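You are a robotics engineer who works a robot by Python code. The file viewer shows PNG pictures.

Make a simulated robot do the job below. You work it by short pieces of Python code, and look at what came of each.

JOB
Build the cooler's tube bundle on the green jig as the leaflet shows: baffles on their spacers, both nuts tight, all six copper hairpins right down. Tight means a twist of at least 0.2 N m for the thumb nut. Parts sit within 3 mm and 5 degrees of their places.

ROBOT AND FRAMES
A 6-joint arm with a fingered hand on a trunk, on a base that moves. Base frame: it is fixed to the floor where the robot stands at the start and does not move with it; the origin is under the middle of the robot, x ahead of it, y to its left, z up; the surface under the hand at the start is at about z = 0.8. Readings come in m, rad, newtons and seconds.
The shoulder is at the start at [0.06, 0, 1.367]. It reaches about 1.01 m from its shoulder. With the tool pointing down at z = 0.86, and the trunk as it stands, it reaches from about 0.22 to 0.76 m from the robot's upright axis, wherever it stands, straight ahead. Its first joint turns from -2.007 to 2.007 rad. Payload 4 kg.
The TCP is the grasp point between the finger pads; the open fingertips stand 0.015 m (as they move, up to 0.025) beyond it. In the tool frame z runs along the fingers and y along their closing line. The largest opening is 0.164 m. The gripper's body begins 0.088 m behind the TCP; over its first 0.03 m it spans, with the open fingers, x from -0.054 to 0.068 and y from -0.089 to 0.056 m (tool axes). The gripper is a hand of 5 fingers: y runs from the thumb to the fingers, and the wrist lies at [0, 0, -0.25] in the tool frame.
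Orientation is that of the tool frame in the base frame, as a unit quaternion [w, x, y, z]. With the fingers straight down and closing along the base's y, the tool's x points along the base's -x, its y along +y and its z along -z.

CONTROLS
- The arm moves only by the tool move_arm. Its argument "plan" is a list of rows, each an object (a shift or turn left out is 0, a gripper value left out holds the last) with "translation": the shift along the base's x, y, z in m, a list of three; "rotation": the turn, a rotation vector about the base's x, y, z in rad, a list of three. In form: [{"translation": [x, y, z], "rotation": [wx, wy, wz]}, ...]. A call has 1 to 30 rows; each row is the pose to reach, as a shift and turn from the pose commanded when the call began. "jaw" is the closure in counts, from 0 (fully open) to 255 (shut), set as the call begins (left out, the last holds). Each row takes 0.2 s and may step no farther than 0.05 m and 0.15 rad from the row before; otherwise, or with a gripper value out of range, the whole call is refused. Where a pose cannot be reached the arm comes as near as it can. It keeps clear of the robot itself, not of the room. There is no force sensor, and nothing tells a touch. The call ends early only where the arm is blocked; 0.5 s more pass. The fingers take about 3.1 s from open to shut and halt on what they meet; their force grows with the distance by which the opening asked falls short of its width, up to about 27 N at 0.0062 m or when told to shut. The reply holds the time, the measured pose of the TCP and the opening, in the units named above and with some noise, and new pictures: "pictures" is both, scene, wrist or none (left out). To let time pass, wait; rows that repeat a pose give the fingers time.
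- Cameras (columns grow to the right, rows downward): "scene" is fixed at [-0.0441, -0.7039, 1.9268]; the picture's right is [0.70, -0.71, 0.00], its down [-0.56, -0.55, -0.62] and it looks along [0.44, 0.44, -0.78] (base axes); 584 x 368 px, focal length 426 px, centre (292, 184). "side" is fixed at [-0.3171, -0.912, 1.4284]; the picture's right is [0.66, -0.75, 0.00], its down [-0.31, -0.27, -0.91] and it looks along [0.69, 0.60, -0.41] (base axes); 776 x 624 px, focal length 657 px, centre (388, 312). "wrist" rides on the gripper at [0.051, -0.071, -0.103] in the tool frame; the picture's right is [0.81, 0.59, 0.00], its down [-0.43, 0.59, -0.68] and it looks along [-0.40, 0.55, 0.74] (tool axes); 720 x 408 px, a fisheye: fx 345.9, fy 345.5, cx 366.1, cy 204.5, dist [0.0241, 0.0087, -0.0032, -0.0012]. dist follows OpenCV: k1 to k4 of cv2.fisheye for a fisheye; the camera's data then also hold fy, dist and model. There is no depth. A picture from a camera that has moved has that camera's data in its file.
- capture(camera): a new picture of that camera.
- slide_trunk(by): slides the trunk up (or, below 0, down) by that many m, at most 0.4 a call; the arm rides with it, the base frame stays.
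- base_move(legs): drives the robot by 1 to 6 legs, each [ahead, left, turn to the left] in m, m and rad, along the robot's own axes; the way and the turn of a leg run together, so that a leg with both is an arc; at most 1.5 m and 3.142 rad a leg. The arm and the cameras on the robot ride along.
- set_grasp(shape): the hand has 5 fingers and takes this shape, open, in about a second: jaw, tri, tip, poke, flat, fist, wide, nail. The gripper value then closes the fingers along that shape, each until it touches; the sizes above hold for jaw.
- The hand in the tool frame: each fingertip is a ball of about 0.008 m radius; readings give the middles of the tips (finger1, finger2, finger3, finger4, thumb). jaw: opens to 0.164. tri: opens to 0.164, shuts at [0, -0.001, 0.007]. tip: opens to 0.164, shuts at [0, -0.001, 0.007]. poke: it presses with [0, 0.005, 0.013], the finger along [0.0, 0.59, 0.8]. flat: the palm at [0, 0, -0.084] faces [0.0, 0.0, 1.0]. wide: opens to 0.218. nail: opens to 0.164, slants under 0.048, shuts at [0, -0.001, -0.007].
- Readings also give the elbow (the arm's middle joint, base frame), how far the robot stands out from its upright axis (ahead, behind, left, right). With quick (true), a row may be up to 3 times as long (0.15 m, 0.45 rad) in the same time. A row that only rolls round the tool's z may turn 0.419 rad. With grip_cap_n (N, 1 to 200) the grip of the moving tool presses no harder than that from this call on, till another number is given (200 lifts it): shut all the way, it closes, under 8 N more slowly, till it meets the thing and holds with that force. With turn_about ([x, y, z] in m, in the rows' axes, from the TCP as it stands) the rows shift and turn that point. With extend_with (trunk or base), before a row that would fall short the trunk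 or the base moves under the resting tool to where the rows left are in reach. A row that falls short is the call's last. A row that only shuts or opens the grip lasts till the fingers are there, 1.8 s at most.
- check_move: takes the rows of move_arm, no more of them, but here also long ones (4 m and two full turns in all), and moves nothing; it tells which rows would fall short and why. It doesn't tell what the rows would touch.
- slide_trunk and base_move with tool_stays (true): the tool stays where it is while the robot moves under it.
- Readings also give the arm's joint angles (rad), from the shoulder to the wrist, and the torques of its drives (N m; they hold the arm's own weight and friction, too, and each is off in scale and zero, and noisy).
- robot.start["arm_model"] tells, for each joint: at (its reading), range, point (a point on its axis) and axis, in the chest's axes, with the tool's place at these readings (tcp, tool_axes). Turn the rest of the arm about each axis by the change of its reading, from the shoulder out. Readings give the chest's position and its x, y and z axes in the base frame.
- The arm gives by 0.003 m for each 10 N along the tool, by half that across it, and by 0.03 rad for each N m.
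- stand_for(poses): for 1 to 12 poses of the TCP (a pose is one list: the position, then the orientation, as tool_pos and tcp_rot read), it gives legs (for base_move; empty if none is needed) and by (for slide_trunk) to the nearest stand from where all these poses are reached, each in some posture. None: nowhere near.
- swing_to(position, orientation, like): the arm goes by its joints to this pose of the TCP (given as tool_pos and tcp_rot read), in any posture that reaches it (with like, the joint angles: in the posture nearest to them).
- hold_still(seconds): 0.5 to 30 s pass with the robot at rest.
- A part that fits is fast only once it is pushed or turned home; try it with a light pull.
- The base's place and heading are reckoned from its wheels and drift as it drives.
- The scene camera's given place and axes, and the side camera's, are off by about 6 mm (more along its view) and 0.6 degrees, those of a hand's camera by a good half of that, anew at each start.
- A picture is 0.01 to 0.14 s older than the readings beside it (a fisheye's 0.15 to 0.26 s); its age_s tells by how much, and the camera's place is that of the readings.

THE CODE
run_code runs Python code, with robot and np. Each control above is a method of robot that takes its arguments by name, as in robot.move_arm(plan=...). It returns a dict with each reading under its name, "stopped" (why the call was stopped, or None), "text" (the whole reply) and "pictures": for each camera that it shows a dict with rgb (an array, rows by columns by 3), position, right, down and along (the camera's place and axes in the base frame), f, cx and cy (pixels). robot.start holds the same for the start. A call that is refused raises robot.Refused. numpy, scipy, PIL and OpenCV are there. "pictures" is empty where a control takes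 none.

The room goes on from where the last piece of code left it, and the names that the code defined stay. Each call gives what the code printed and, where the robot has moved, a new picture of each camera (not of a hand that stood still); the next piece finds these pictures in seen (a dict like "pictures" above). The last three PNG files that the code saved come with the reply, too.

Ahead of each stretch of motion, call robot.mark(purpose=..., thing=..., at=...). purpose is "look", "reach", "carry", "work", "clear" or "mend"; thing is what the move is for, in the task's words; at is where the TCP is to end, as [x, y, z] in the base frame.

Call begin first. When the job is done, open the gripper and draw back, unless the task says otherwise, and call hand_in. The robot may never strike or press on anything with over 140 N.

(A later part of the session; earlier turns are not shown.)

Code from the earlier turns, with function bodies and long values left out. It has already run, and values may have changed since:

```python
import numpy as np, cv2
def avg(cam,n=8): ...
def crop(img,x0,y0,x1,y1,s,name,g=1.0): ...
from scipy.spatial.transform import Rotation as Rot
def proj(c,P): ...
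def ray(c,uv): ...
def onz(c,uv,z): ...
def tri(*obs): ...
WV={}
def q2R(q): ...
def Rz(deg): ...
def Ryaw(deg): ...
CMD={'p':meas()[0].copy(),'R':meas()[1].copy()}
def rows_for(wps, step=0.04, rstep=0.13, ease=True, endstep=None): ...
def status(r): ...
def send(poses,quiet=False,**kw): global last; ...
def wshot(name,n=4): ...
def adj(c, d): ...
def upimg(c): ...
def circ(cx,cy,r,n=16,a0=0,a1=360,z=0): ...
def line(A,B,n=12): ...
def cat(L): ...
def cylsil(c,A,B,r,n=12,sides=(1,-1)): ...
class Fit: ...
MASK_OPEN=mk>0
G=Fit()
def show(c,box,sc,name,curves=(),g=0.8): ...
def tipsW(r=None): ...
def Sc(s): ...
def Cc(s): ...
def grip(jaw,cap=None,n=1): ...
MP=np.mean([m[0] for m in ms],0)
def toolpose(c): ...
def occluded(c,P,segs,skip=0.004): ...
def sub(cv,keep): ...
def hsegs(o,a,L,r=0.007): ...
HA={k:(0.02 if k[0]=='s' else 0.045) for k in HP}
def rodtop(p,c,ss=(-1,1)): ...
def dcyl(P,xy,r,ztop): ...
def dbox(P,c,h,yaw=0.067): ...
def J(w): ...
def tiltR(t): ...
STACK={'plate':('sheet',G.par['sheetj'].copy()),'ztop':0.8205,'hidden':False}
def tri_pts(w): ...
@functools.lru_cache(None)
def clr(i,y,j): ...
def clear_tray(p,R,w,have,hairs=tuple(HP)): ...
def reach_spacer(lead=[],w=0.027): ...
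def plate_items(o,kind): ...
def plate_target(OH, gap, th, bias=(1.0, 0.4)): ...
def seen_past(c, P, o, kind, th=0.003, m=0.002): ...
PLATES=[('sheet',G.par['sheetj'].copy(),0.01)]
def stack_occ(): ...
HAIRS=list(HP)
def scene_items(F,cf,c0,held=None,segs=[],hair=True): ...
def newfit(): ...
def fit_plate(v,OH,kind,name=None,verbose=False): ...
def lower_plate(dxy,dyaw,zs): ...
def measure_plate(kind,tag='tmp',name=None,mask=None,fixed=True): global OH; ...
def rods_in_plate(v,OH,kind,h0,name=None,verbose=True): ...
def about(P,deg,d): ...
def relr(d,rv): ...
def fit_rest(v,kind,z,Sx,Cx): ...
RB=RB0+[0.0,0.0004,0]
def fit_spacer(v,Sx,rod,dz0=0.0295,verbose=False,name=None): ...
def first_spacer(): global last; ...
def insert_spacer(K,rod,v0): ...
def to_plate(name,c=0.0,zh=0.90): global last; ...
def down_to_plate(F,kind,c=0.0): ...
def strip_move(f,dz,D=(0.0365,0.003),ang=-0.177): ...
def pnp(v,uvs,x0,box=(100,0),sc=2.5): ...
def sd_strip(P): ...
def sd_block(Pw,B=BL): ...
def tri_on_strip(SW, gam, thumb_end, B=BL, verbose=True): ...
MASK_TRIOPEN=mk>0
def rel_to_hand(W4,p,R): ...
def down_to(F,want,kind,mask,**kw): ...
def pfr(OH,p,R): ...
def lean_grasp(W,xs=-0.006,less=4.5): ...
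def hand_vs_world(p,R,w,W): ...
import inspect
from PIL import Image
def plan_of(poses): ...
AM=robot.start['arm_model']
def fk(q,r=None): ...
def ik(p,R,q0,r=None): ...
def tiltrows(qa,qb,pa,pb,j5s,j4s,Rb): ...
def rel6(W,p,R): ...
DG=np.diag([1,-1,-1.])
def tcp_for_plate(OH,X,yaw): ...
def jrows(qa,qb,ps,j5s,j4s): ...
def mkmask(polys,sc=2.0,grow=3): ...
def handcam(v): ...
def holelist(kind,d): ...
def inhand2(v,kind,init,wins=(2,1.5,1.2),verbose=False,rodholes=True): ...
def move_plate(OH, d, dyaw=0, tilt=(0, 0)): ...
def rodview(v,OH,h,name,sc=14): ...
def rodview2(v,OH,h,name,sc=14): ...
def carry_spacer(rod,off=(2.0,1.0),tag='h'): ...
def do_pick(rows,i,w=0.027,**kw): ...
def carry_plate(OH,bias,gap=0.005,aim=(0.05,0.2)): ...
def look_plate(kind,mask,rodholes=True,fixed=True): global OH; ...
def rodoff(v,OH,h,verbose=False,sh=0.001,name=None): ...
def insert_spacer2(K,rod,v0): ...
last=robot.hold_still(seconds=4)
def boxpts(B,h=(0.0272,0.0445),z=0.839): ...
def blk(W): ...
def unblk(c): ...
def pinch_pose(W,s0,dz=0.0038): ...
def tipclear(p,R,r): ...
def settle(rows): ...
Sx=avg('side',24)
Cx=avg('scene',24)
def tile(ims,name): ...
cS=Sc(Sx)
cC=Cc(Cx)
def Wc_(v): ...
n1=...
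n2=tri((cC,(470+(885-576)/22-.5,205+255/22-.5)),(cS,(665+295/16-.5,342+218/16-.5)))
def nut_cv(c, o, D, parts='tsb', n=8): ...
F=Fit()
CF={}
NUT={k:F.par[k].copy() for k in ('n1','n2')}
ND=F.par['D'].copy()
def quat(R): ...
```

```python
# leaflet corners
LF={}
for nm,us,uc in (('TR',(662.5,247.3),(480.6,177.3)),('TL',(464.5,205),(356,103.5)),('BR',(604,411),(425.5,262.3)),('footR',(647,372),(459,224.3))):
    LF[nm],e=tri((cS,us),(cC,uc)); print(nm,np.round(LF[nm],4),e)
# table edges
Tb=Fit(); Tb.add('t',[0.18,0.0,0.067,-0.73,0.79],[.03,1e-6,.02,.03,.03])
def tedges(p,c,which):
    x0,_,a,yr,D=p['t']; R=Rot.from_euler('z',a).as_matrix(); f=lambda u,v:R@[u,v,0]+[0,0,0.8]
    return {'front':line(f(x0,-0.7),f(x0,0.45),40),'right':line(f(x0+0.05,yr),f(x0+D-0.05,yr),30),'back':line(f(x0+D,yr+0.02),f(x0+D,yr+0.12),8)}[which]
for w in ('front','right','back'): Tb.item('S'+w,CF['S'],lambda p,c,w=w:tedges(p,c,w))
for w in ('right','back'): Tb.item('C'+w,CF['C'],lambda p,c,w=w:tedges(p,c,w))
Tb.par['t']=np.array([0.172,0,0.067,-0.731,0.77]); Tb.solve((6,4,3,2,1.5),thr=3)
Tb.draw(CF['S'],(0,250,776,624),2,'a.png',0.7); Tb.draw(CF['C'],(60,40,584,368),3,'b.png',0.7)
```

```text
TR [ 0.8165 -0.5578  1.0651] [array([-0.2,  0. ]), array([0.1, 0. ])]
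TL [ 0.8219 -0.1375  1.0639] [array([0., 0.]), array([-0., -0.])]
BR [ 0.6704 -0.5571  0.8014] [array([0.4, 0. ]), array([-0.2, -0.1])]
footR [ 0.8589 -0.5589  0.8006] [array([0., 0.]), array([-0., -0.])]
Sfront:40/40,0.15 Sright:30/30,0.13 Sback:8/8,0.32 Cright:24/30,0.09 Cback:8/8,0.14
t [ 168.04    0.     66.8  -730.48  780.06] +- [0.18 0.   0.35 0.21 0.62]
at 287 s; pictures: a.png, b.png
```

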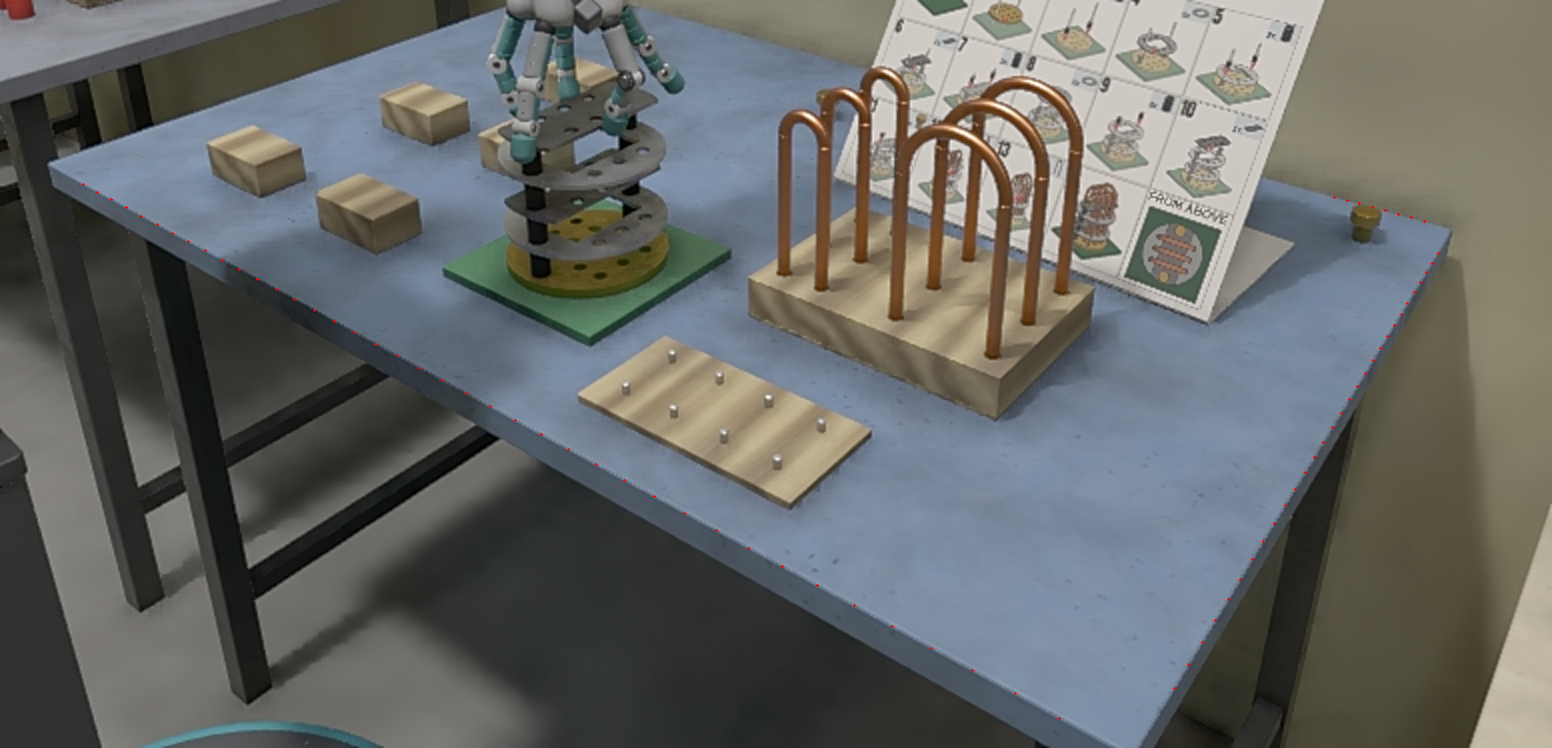

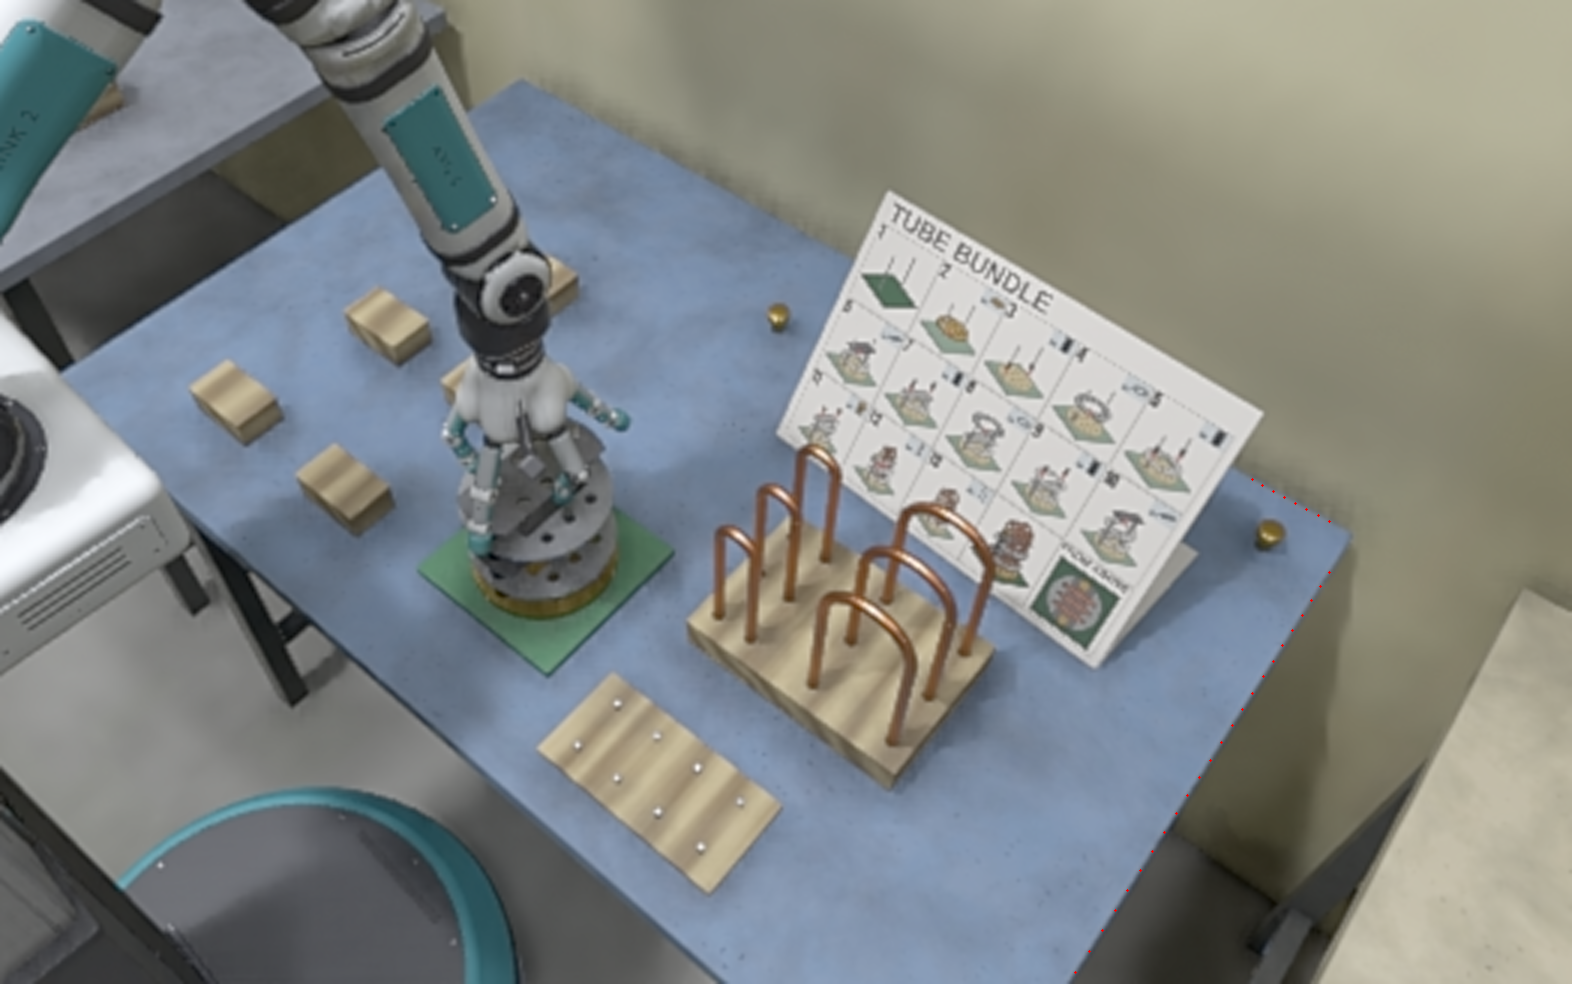

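```python
robot.mark(purpose='clear',thing='strip baffle',at=[0.377,-0.073,1.02])
grip(J(0.088),cap=15)
p0=CMD['p'].copy(); R=Ryaw(3.9)
send(settle([(p0+[0,0,0.005],CMD['R']),(p0+[0,0,0.02],R),(p0+[0,0,0.042],R),(p0+[0,0,0.055],R),(p0+[0,0,0.058],R)]),jaw=0,grip_cap_n=200)
v=wshot('tmp',6); v['mask']=MASK_TRIOPEN; Sx=avg('side',8); Cx=avg('scene',8)
STACK['ztop']=0.9526
o=fit_rest(v,'strip',0.9566,Sx,Cx); print(o); crop(Sx['rgbf'],220,260,360,410,7,'b.png',0.7)
print('wall',onz(cC,(450,315),0),onz(cC,(486,341),0))
```

```text
t 288.9 pos [ 0.3771 -0.0746  0.9609] yaw 3.78 err mm [ 0.3 -1.4 -0.7] rot mrad [-0.9  8.9  2.6] w 0.0879 tq [0.2, -14.66, -0.69, -4.99, -0.17, 0.12, -0.05] 
tips [[0.1115, -0.0361, -0.01], [0.0315, 0.0424, 0.0073], [-0.0302, 0.0427, 0.0053], [-0.1105, -0.0361, -0.0085], [0.0003, -0.0519, 0.007]] radii [0.1172 0.0528 0.0523 0.1162 0.0519]
t 290.6 pos [ 0.3778 -0.072   1.0186] yaw 3.78 err mm [ 1.   1.2 -1. ] rot mrad [ 1.7 10.1 -2. ] w 0.1635 tq [0.42, -13.15, -0.35, -6.24, -0.01, 0.16, -0.08] 
wrist rest [  0.1   -0.03 146.75  -7.72   1.48   1.83] [0.08 0.09 0.2  1.54 3.33 1.88]
fixed rest [  0.64   0.32 146.54  -3.78  -0.08   0.02]
[ 0.3771 -0.0795  0.9566  0.0593  0.0015  0.0018]
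wall [ 1.0253 -0.6862  0.    ] [ 1.0316 -0.8647  0.    ]
at 291 s; pictures: scene, wrist, side, b.png
```

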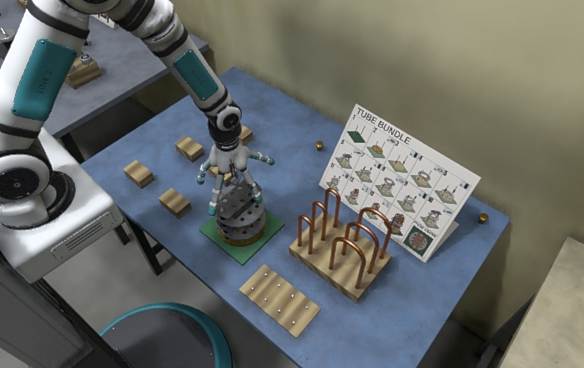

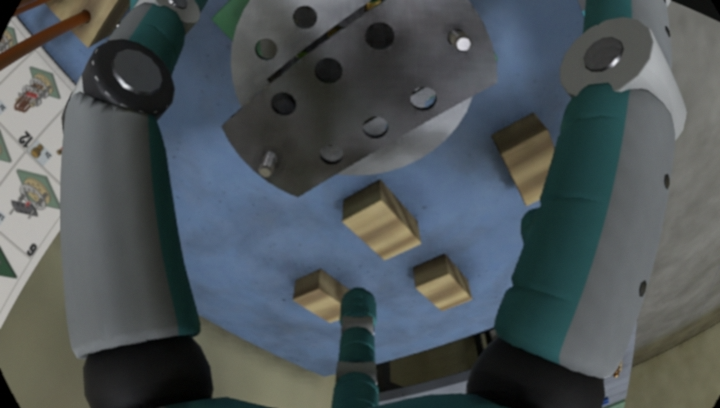

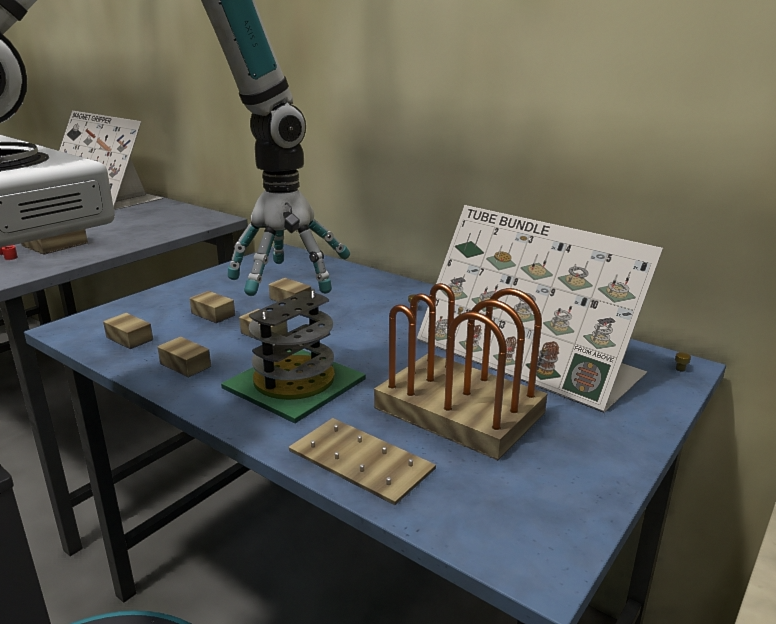

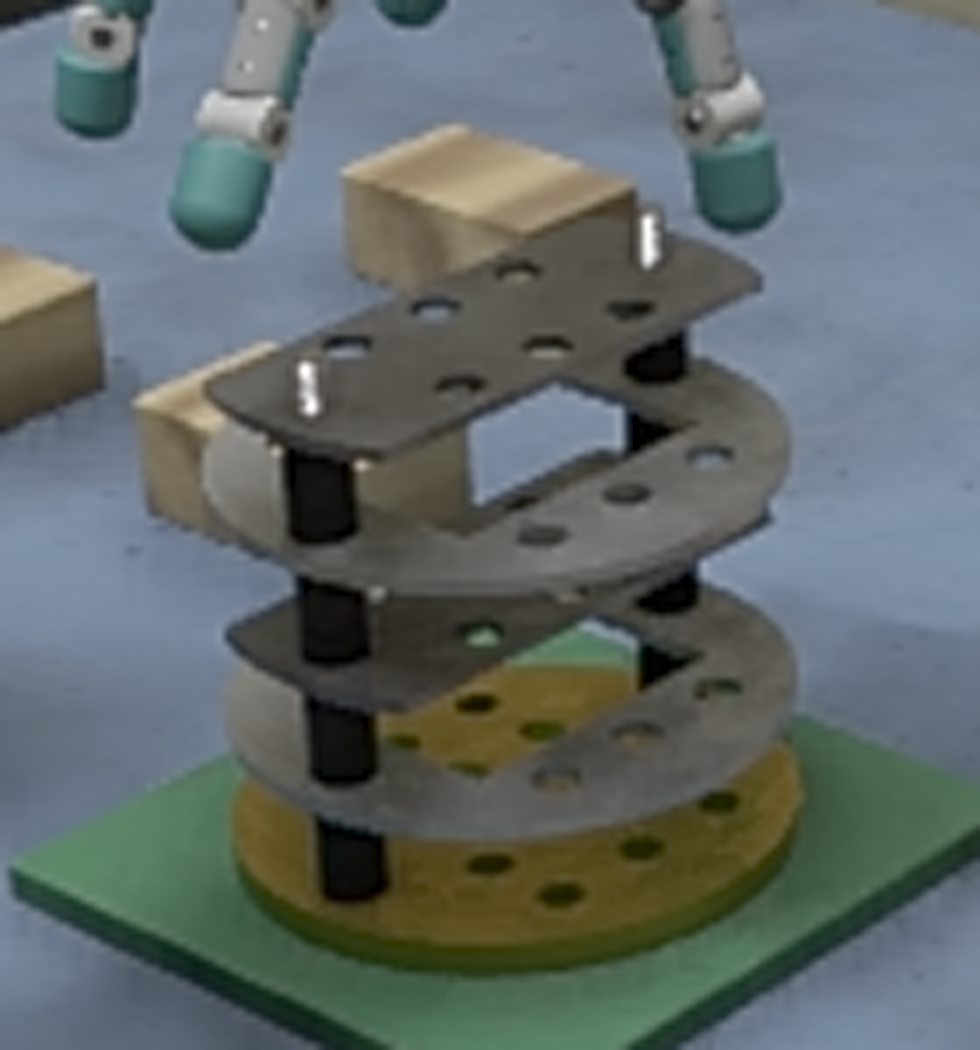

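```python
o[4:]=0; o[3]=0.061; PLATES.append(('strip',o.copy(),0.004)); STACK['ztop']=0.9566
OFF={'d':np.zeros(3),'a':0.0}   # world = Rz(a)@reading + d
def meas(r=None):
    r=r or last; Q=Rz(np.degrees(OFF['a'])); return Q@np.array(r['tool_pos'])+OFF['d'],Q@q2R(r['tcp_rot'])
_avg0=globals().get('_avg0',avg)
def avg(cam,n=8):
    p=_avg0(cam,n)
    if cam=='wrist':
        Q=Rz(np.degrees(OFF['a'])); p['position']=Q@np.array(p['position'])+OFF['d']
        for k in ('right','down','along'): p[k]=Q@np.array(p[k])
    return p
def plan_of(poses):
    out=[]; prev=np.zeros(3); Q=Rz(np.degrees(OFF['a'])).T
    for p,R in poses:
        rv=Rot.from_matrix(R@CMD['R'].T).as_rotvec(); a=np.linalg.norm(rv)
        if a>1e-6:
            alt=rv*(1-2*np.pi/a)
            if np.linalg.norm(alt-prev)<np.linalg.norm(rv-prev): rv=alt
        prev=rv; out.append({'translation':[float(x) for x in Q@(p-CMD['p'])],'rotation':[float(x) for x in Q@rv]})
    return out
def drive(legs,**kw):
    global last
    b0=np.array(last['robot x, y, heading']); e0=meas()[0]-CMD['p']
    last=robot.base_move(legs=legs,**kw); b1=np.array(last['robot x, y, heading']); print(last['text'][:600] if last['stopped'] else '', b0,b1)
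    Q=Rz(np.degrees(OFF['a'])); W=lambda b:Q@np.r_[b[:2],0]+OFF['d']; dR=Rz(np.degrees(b1[2]-b0[2]))
    CMD['p']=W(b1)+dR@(CMD['p']-W(b0)); CMD['R']=dR@CMD['R']; status(last)
def register(mask,name=None,bias=None):
    v=wshot('tmp',5); v['mask']=mask; F=newfit(); upimg(v); cf=lambda p:adj(adj(v,p['n']),p['W']); F.sig['n']=np.array([.006]*3+[.005]*3)
    scene_items(F,cf,cf(F.par)); F.item('rt',cf,rodtop,0.5) if len(NUTS_ON)==0 else None
    F.solve((10,7,5,3,2,1.5),free=['n','dr'],verbose=True); tp,tR=toolpose(adj(v,F.par['n'])); e=Rot.from_matrix(tR@v['tR'].T).as_rotvec()
    print('true - reading',np.round((tp-v['tp'])*1e3,2),'rot',np.round(e*1e3,1))
    if name: F.draw(cf,(0,0,720,408),2,name)
    return tp-v['tp'],e[2],v['tp']
def apply_off(d,a,at):
    Q=Rz(np.degrees(a)); d=np.r_[d[:2],0]; f=lambda p:Q@(p-at)+at+d
    OFF['d']=f(OFF['d']); OFF['a']+=a; CMD['p']=f(CMD['p']); CMD['R']=Q@CMD['R']; print(OFF)
NUTS_ON=[]
print('before'); BIAS0=register(MASK_TRIOPEN)
robot.mark(purpose='reach',thing='thumb nut',at=[float(NUT['n1'][0]),float(NUT['n1'][1]),0.8315])
last=robot.set_grasp(shape='jaw')
drive([[0.14,0,0]])
d,a,at=register(MASK_OPEN,'a.png')
```

```text
before
ringh:32/32,0.13 ringr:26/29,0.15 striph:87/96,0.15 stripr:35/40,0.21 jig:5/6,0.11 s3:15/21,1.22 rt:30/40,0.25
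n [-1.86  0.21 -1.3  -0.85  0.73  0.66] +- [1.45 1.39 0.93 0.26 0.29 0.15]
dr [0.22] +- [0.03]
true - reading [ 1.34 -1.3   0.55] rot [-0.2 -1.4  0.7]
 [-0.0879 -0.0007  0.002 ] [ 0.0493  0.0029 -0.006 ]
t 293.4 pos [ 0.5144 -0.0742  1.0195] yaw 3.67 err mm [ 1.  -0.9 -0.1] rot mrad [-0.2  8.   4. ] w 0.1639 tq [0.33, -13.78, -0.79, -5.61, 0.02, -0.02, -0.06] 
stripr:2/3,0.97 ringr:8/21,0.25 striph:13/40,0.17 stripr:13/24,0.12 jig:14/15,0.13 rt:18/40,0.71
n [-6.37 -4.02 -4.34 -0.32  1.65 -0.52] +- [1.41 1.41 1.99 0.41 0.46 0.37]
dr [0.1] +- [0.1]
true - reading [ 2.39 -0.86  1.62] rot [ 1.2 -8.   0.6]
at 293 s; pictures: scene, wrist, side, a.png
```

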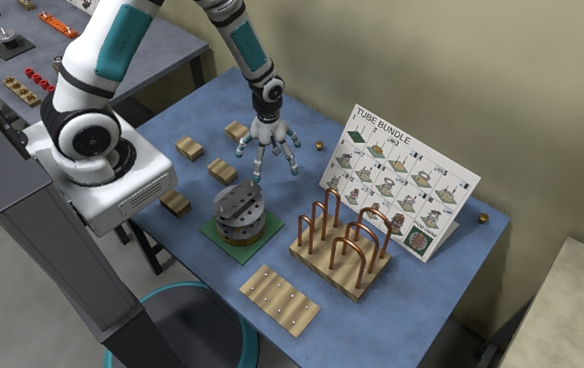

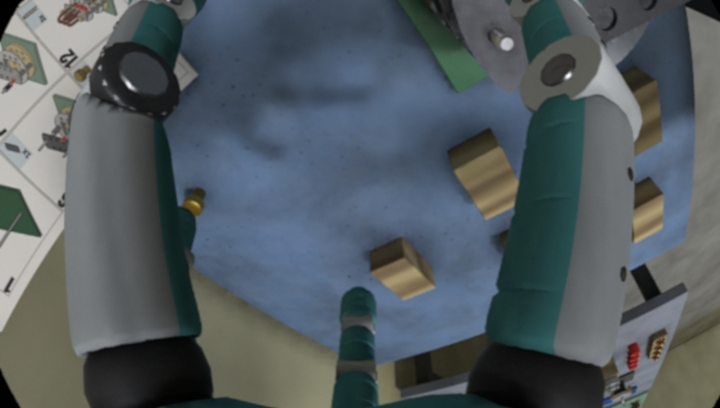

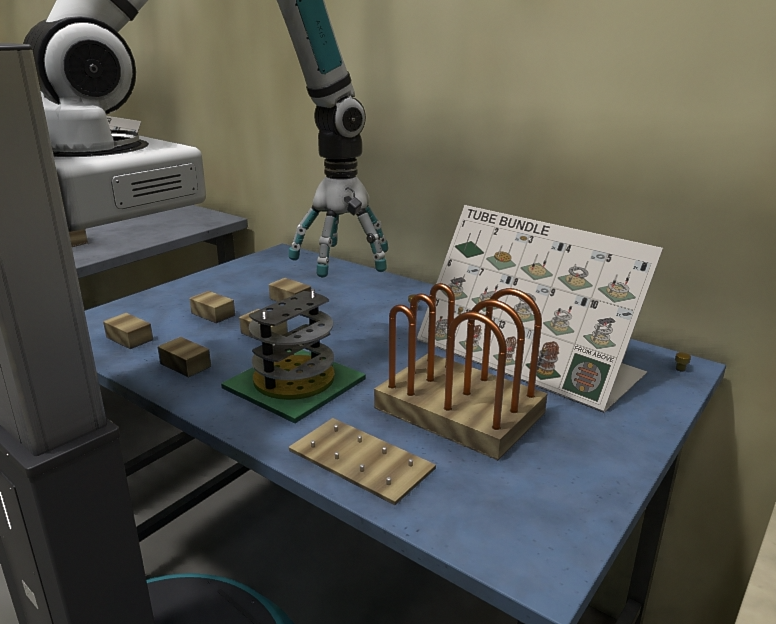

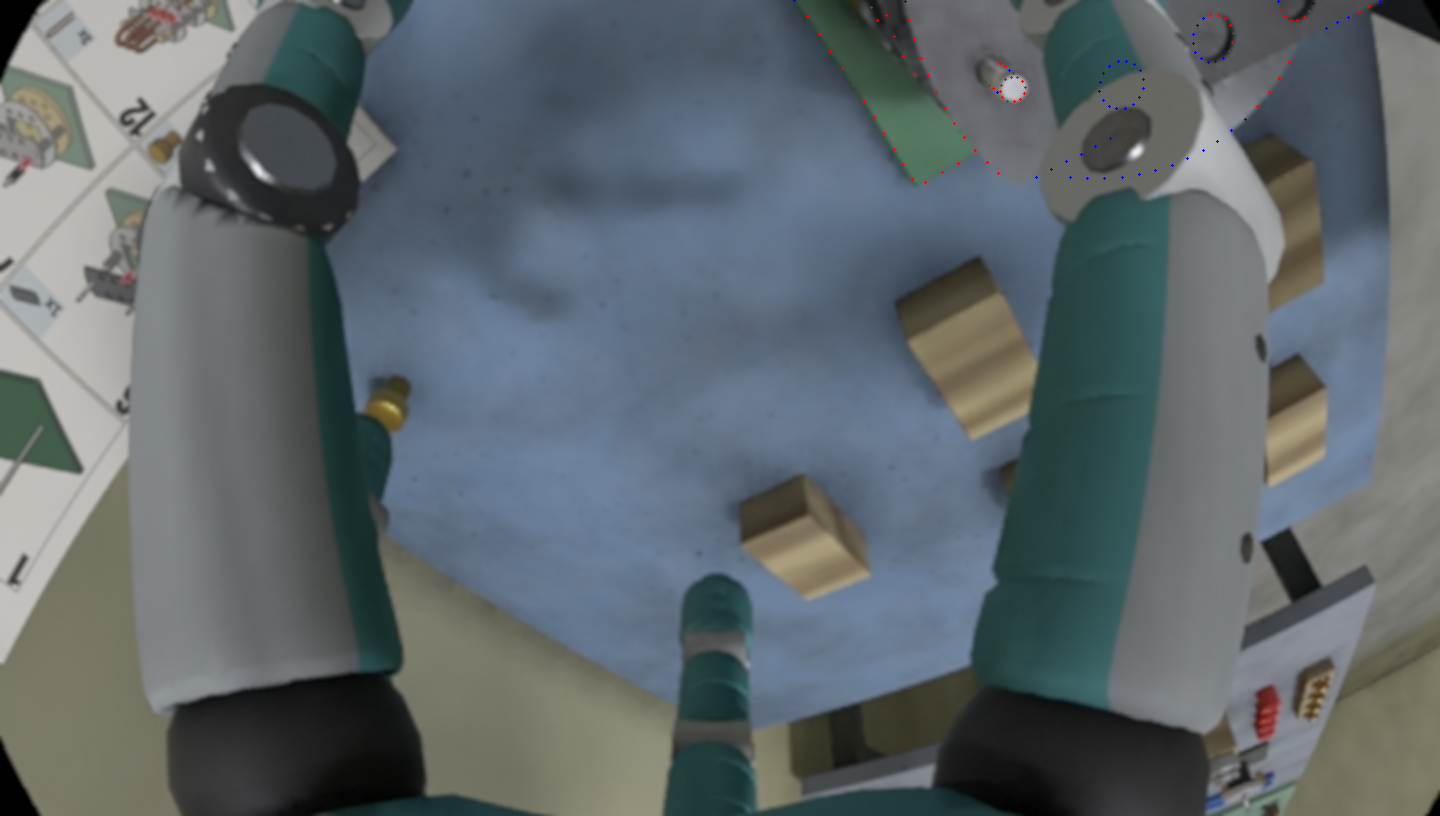

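```python
def jaw_pts(w):
    out=[]
    for ang in (270,54,126,-18,198):
        d=np.array([np.cos(np.radians(ang)),np.sin(np.radians(ang)),0]); rt=w/2+0.008
        t=d*rt+[0,0,0.007]; k=d*(0.042+0.35*rt)+[0,0,-0.040]; b=d*0.042+[0,0,-0.092]; m=d*(0.018+0.8*rt)+[0,0,-0.008]
        for a,c,r in ((t,m,0.009),(m,k,0.011),(k,b,0.012)): out+=[np.r_[a+(c-a)*s,r] for s in np.linspace(0,1,4)]
    out+=[np.r_[0,0,-0.11,0.056],np.r_[MP,0.022],np.r_[MP*[.75,.75,1]+[0,0,-0.02],0.015],np.r_[MP*[1.05,1.05,1]+[0,0,-0.035],0.012]]+[np.r_[0,0,z,0.045] for z in (-0.16,-0.19,-0.22)]+[np.r_[0,0,-0.25,0.055]]
    return np.array(out)
def dleaf(P):
    O=np.array([0.6704,-0.5578,0.80]); a=LF['TL']-LF['TR']; b=LF['TR']-O; Q=P-O
    s=np.clip(Q@a/(a@a),0,1); t=np.clip(Q@b/(b@b),0,1); return np.linalg.norm(Q-s[:,None]*a-t[:,None]*b,axis=1)-0.003
def armpts(q,r=None,chest=None):
    r=r or last; cp=np.array(r['chest position']) if chest is None else chest; CA=np.array(r['chest axes']).T; R=np.eye(3); t=np.zeros(3); out=[]
    for i in range(7):
        a=np.array(AM['axis'][i]); pt=np.array(AM['point'][i]); out.append(cp+CA@(R@pt+t))
        if np.linalg.norm(a)<.5: continue
        Ri=Rot.from_rotvec(a/np.linalg.norm(a)*(q[i]-AM['at'][i])).as_matrix(); t=t+R@(pt-Ri@pt); R=R@Ri
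    return out
def clear_jaw(rows,ws,r=None,show_all=False):
    q=np.array(last['joint angles']); best={}
    for k,(p,R) in enumerate(rows):
        Q=jaw_pts(ws if np.isscalar(ws) else ws[min(k,len(ws)-1)]); P=Q[:,:3]@R.T+p; rr=Q[:,3]
        q,e=ik(p,R,q,r); A=armpts(q,r); P2=np.array([A[3]+(A[5]-A[3])*s for s in np.linspace(0,1,30)]); r2=np.linspace(0.065,0.042,30)
        ds={'leaf':(dleaf(P)-rr).min(),'leaf-arm':(dleaf(P2)-r2).min(),'wall':(0.977-(P[:,0]*0.9978+P[:,1]*0.0668)-rr).min(),'table':(P[:,2]-0.8-rr).min(),'stack':(dcyl(P,G.par['jig'][:2],0.075,0.9566)-rr).min(),'-ik':-e,'elbow':q[3]/10,'j6':(3-abs(q[6]))/10}
        hs=[s for h in HAIRS for s in hsegs(G.par[h],HA[h],0.134,0.0055)]
        if hs:
            HPt=np.array([a+(b-a)*s for a,b,_ in hs for s in np.linspace(0,1,6)]); ds['hair']=(np.linalg.norm(P[:,None]-HPt[None],axis=2)-rr[:,None]-0.0055).min()
        for n,d in ds.items():
            if n not in best or d<best[n][0]: best[n]=(d,k)
    print({n:(round(d*1e3,1),k) for n,(d,k) in best.items()},np.round(q,2)); return best
X=NUT['n1']; Rn=Ryaw(-60); T=np.r_[X[:2]-[0.001,0.0005],0.868]
rows=settle(rows_for([((0.60,-0.015,0.99),Ryaw(-20)),((0.76,-0.012,0.915),Ryaw(-56)),(T+[0,0,0.008],Rn,0.025),(T,Rn,0.008)],step=0.034))
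ws=[max(0.044,0.164-0.0100*k) for k in range(40)]
b=clear_jaw(rows,ws); clear_jaw([(T-[0,0,0.037],Rn)],0.044)
assert min(b['leaf'][0],b['hair'][0])>0.012
send(rows,jaw=J(0.044)); print(last['fingertips'])
v=wshot('n1a',6); crop(v['rgbf'],0,0,720,408,2,'a.png',0.7)
```

```text
{'leaf': (np.float64(52.6), 11), 'leaf-arm': (np.float64(80.7), 14), 'wall': (np.float64(119.4), 11), 'table': (np.float64(52.0), 14), 'stack': (np.float64(37.5), 1), '-ik': (np.float64(-0.0), 10), 'elbow': (np.float64(76.5), 14), 'j6': (np.float64(128.7), 0), 'hair': (np.float64(100.0), 0)} [ 0.03  1.51  0.    0.77 -0.    0.87 -0.56]
{'leaf': (np.float64(56.7), 0), 'leaf-arm': (np.float64(69.7), 0), 'wall': (np.float64(121.1), 0), 'table': (np.float64(15.0), 0), 'stack': (np.float64(240.9), 0), '-ik': (np.float64(-0.0), 0), 'elbow': (np.float64(61.8), 0), 'j6': (np.float64(244.1), 0), 'hair': (np.float64(256.8), 0)} [ 0.03  1.63  0.    0.62 -0.    0.89 -0.56]
t 296.5 pos [ 0.7958 -0.0272  0.8676] yaw -59.85 err mm [ 0.  -0.  -0.4] rot mrad [7.5 4.9 2.7] w 0.0435 tq [-0.42, -21.2, -0.22, -10.35, -0.11, 0.0, -0.06] 
[[0.0282, -0.0097, 0.0062], [0.0165, 0.0248, 0.006], [-0.0171, 0.0239, 0.006], [-0.028, -0.0096, 0.0063], [-0.0008, -0.0303, 0.0069]]
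at 297 s; pictures: scene, wrist, side, a.png
```

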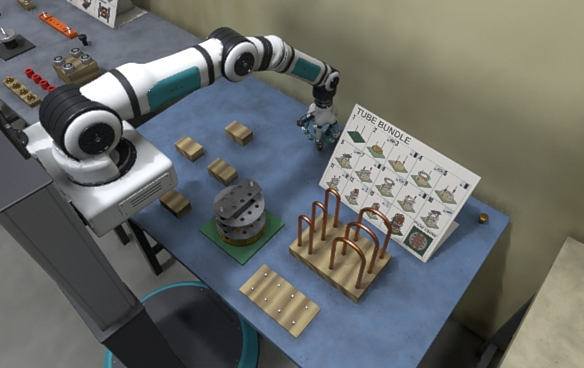

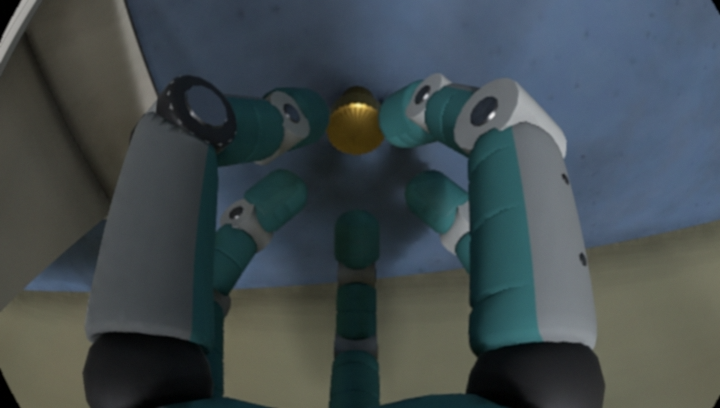

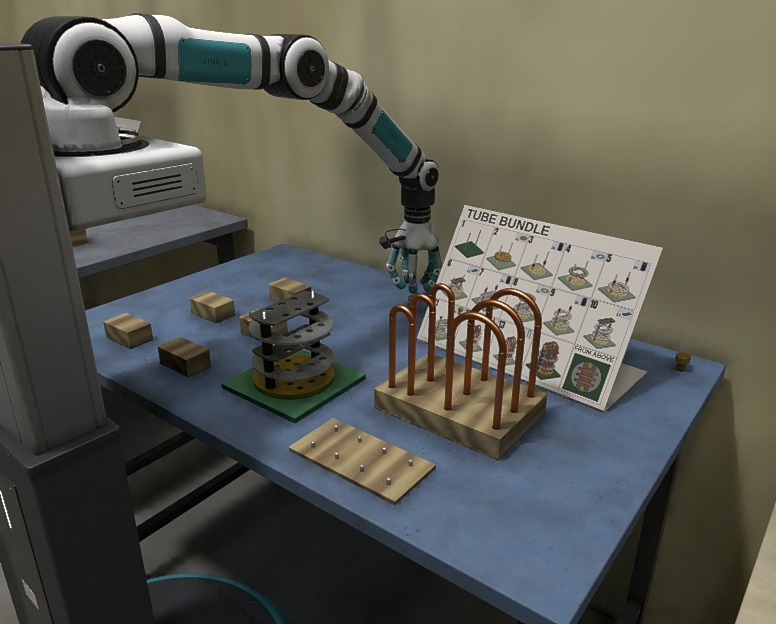

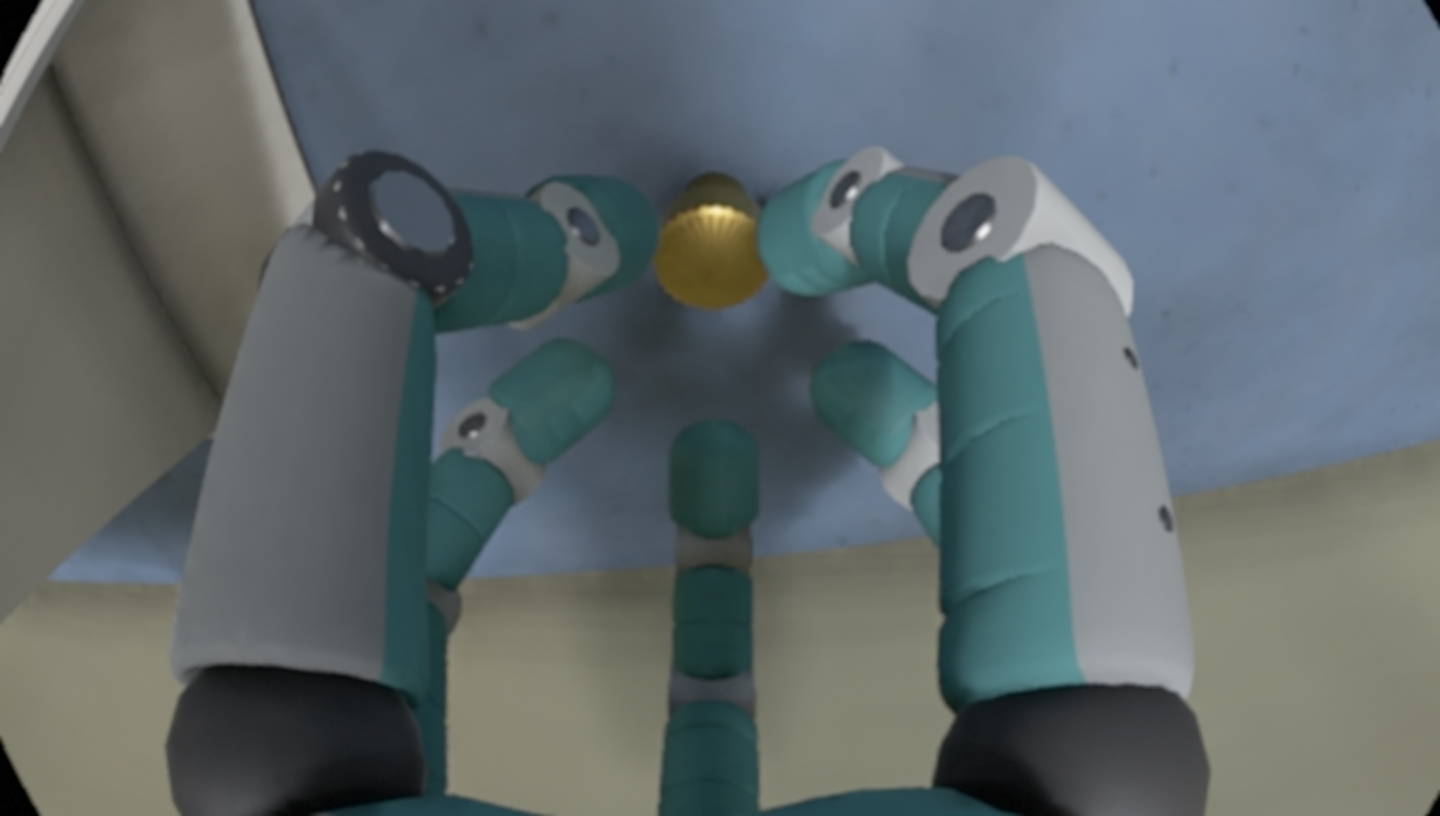

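```python
def fit_nut_table(v,X0,name=None,sz=0.001):
    v['mask']=None; c=Wc_(v); F=Fit(); F.add('o',X0,[.005,.005,sz]); cf=lambda p:c
    tips=tipsW(); keep=~occluded(c,nut_cv(c,np.r_[X0,0,0],ND,'tUsb')[0],[(t,t+[0,0,0.006],0.010) for t in tips],skip=0.012)
    F.item('n',cf,lambda p,c:sub(nut_cv(c,np.r_[p['o'],0,0],ND,'tUsb'),keep)); F.solve((8,5,3,2,1.5),thr=4)
    if name: u=proj(c,F.par['o']+[0,0,0.02]).astype(int); F.draw(cf,(u[0]-60,u[1]-60,u[0]+60,u[1]+60),7,name,0.7)
    print('nut - tool',np.round((F.par['o']-v['tp'])*1e3,2)); return F.par['o']
X=fit_nut_table(v,NUT['n1'],'a.png')
```

```text
n:28/30,0.26
o [792.05 -25.87 799.96] +- [0.28 0.1  0.46]
nut - tool [ -3.75   1.33 -67.64]
at 297 s; pictures: a.png
```

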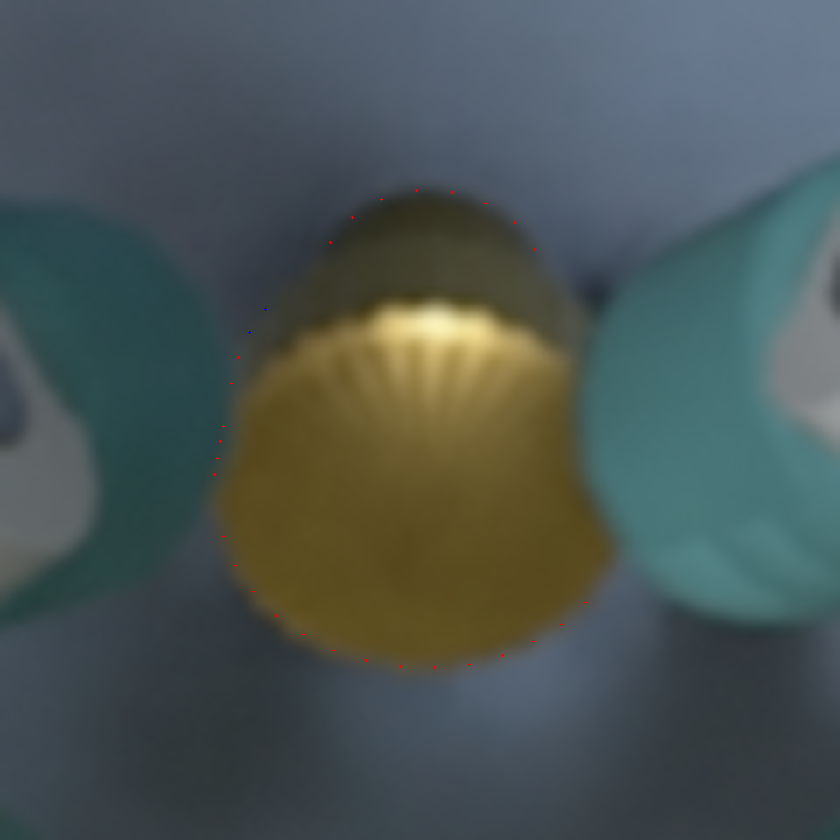

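```python
def down_on_nut(X,v):
    c=CMD['R']@DG@np.array([0.0009,0.0006,0]); T=CMD['p']+(np.r_[X[:2],0.8312]-v['tp'])-np.r_[c[:2],0]; R=CMD['R']
    send(rows_for([(T+[0,0,0.012],R),(T,R,0.008)],step=0.016))
    r=grip(255,cap=10); return r
r=down_on_nut(X,v)
v=wshot('n1b',6); crop(v['rgbf'],0,0,720,408,2,'a.png',0.7)
```

```text
t 297.9 pos [ 0.7934 -0.0274  0.8317] yaw -59.85 err mm [ 0.4 -1.1  0.1] rot mrad [7.5 4.9 2.7] w 0.0435 tq [-0.27, -21.28, -0.54, -11.31, -0.07, 0.04, -0.02] 
t 299.4 pos [ 0.7936 -0.0272  0.8318] yaw -59.75 err mm [ 0.6 -0.9  0.2] rot mrad [7.5 4.9 4.4] w 0.0239 tq [-0.09, -20.47, -0.81, -10.2, -0.07, 0.11, -0.08] 
tips [[0.0176, -0.0058, 0.0069], [0.0107, 0.0152, 0.0061], [-0.0111, 0.0156, 0.0071], [-0.0185, -0.0074, 0.007], [0.001, -0.0201, 0.0068]] radii [0.0185 0.0186 0.0191 0.0199 0.0201]
at 299 s; pictures: scene, wrist, side, a.png
```

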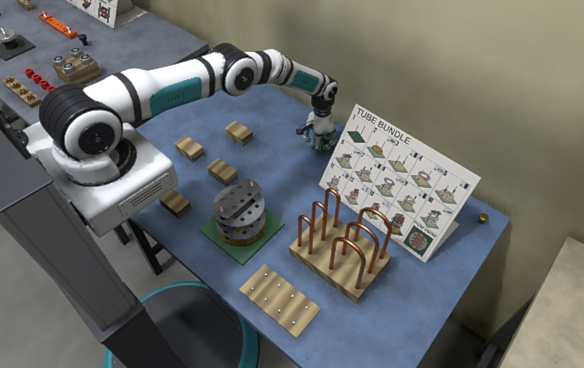

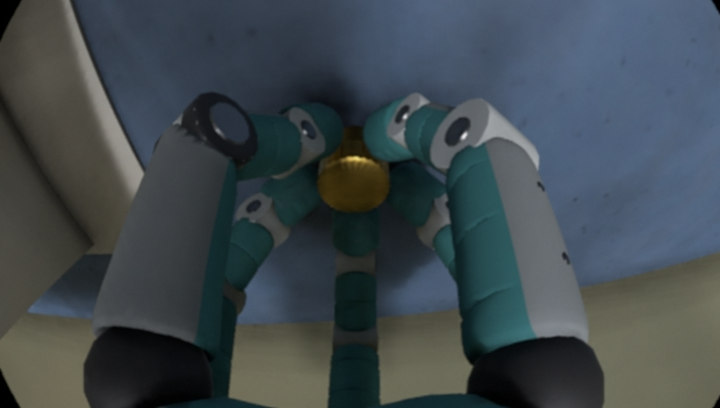

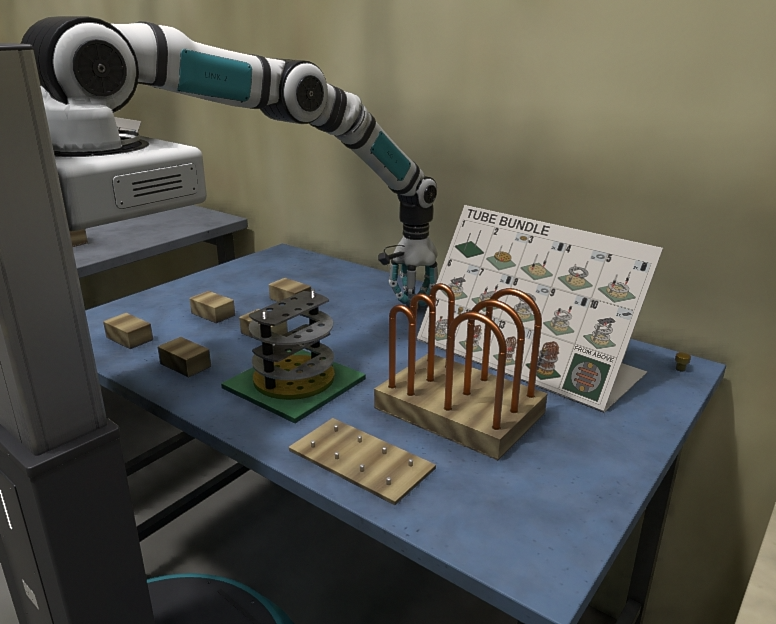

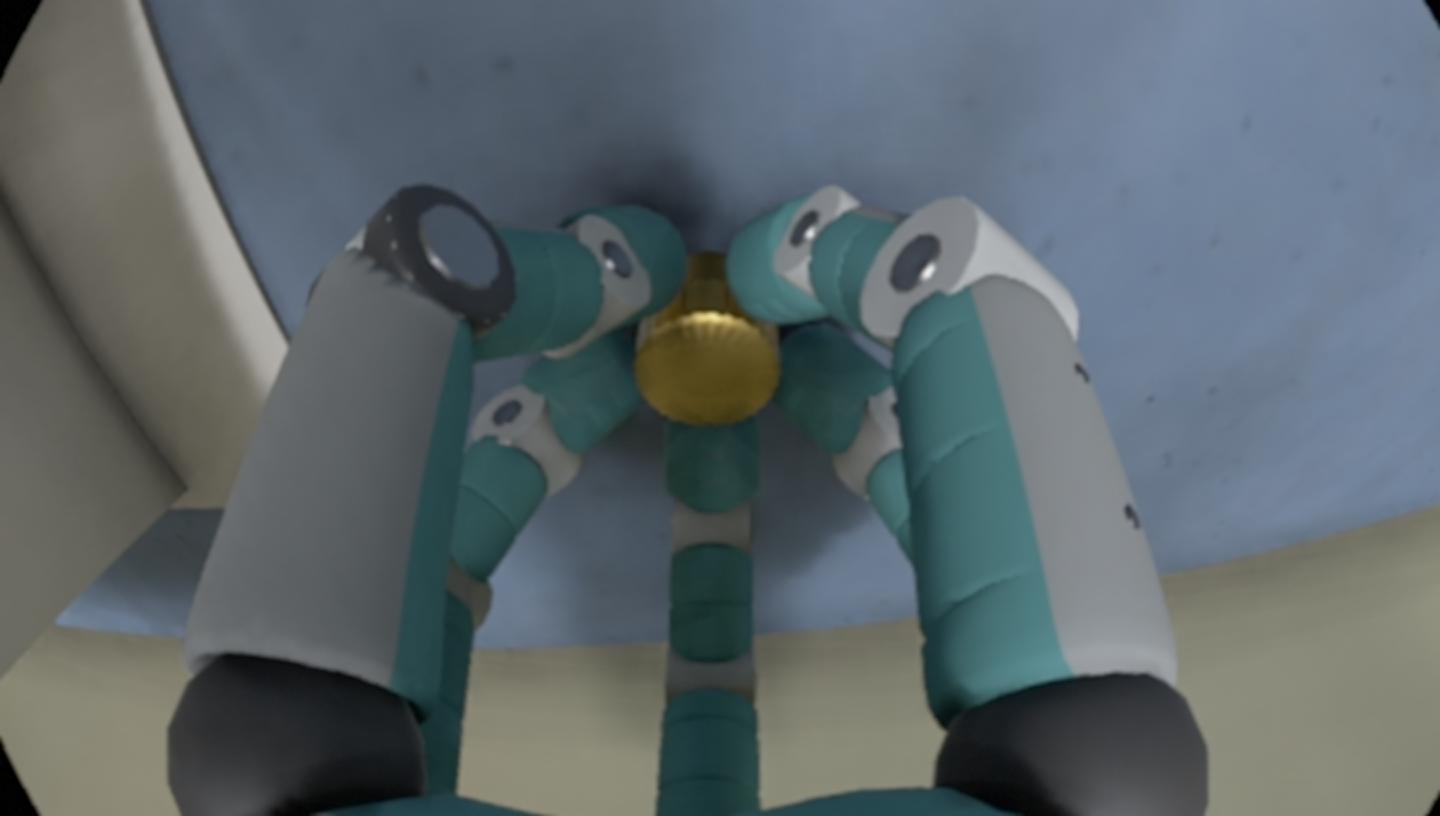

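```python
robot.mark(purpose='carry',thing='thumb nut',at=[float(RB[0]),float(RB[1]),0.995])
p0=CMD['p'].copy(); R1=CMD['R']; Rn=Ryaw(62); T=np.array([RB[0]-0.0012,RB[1]-0.0002,1.008])
rows=settle(rows_for([(p0+[0,0,0.012],R1,0.008),(p0+[-0.015,0.003,0.05],Rz(4)@R1,0.03),((0.68,-0.025,0.965),Ryaw(-25)),((0.54,-0.05,1.018),Ryaw(30)),((0.455,-0.07,1.02),Ryaw(60),0.03),(T+[0,0,0.005],Rn,0.012),(T,Rn,0.005)],step=0.04,rstep=0.14))
b=clear_jaw(rows,0.024); assert min(b['leaf'][0],b['hair'][0],b['j6'][0])>0.01
send(rows); print(last['joint angles'],last['fingertips'])
v=wshot('n1c',8); Sx=avg('side',10); Cx=avg('scene',10); crop(v['rgbf'],0,0,720,408,2,'a.png',0.7); tile([show(Sx,(285,245,345,315),12,None,[],0.6),show(Cx,(228,160,278,215),15,None,[],0.6)],'b.png')
```

```text
{'leaf': (np.float64(54.4), 2), 'leaf-arm': (np.float64(71.9), 0), 'wall': (np.float64(127.2), 0), 'table': (np.float64(19.4), 0), 'stack': (np.float64(35.4), 23), '-ik': (np.float64(-0.0), 17), 'elbow': (np.float64(69.4), 0), 'j6': (np.float64(12.9), 20), 'hair': (np.float64(142.5), 23)} [ 0.22  0.55  0.    2.4  -0.    0.19 -2.87]
t 304.4 pos [ 0.4359 -0.0753  1.0074] yaw 62.11 err mm [ 0.1 -0.1 -0.6] rot mrad [-6.9  7.5  1.8] w 0.0235 tq [-0.37, -11.89, -0.39, -4.56, -0.13, 0.03, 0.04] 
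[0.222, 0.553, 0.0, 2.386, -0.033, 0.206, -2.848] [[0.0166, -0.0044, 0.0074], [0.0107, 0.0152, 0.0061], [-0.0111, 0.0156, 0.0071], [-0.0181, -0.0064, 0.0074], [0.0002, -0.0183, 0.006]]
at 304 s; pictures: scene, wrist, side, a.png, b.png
```

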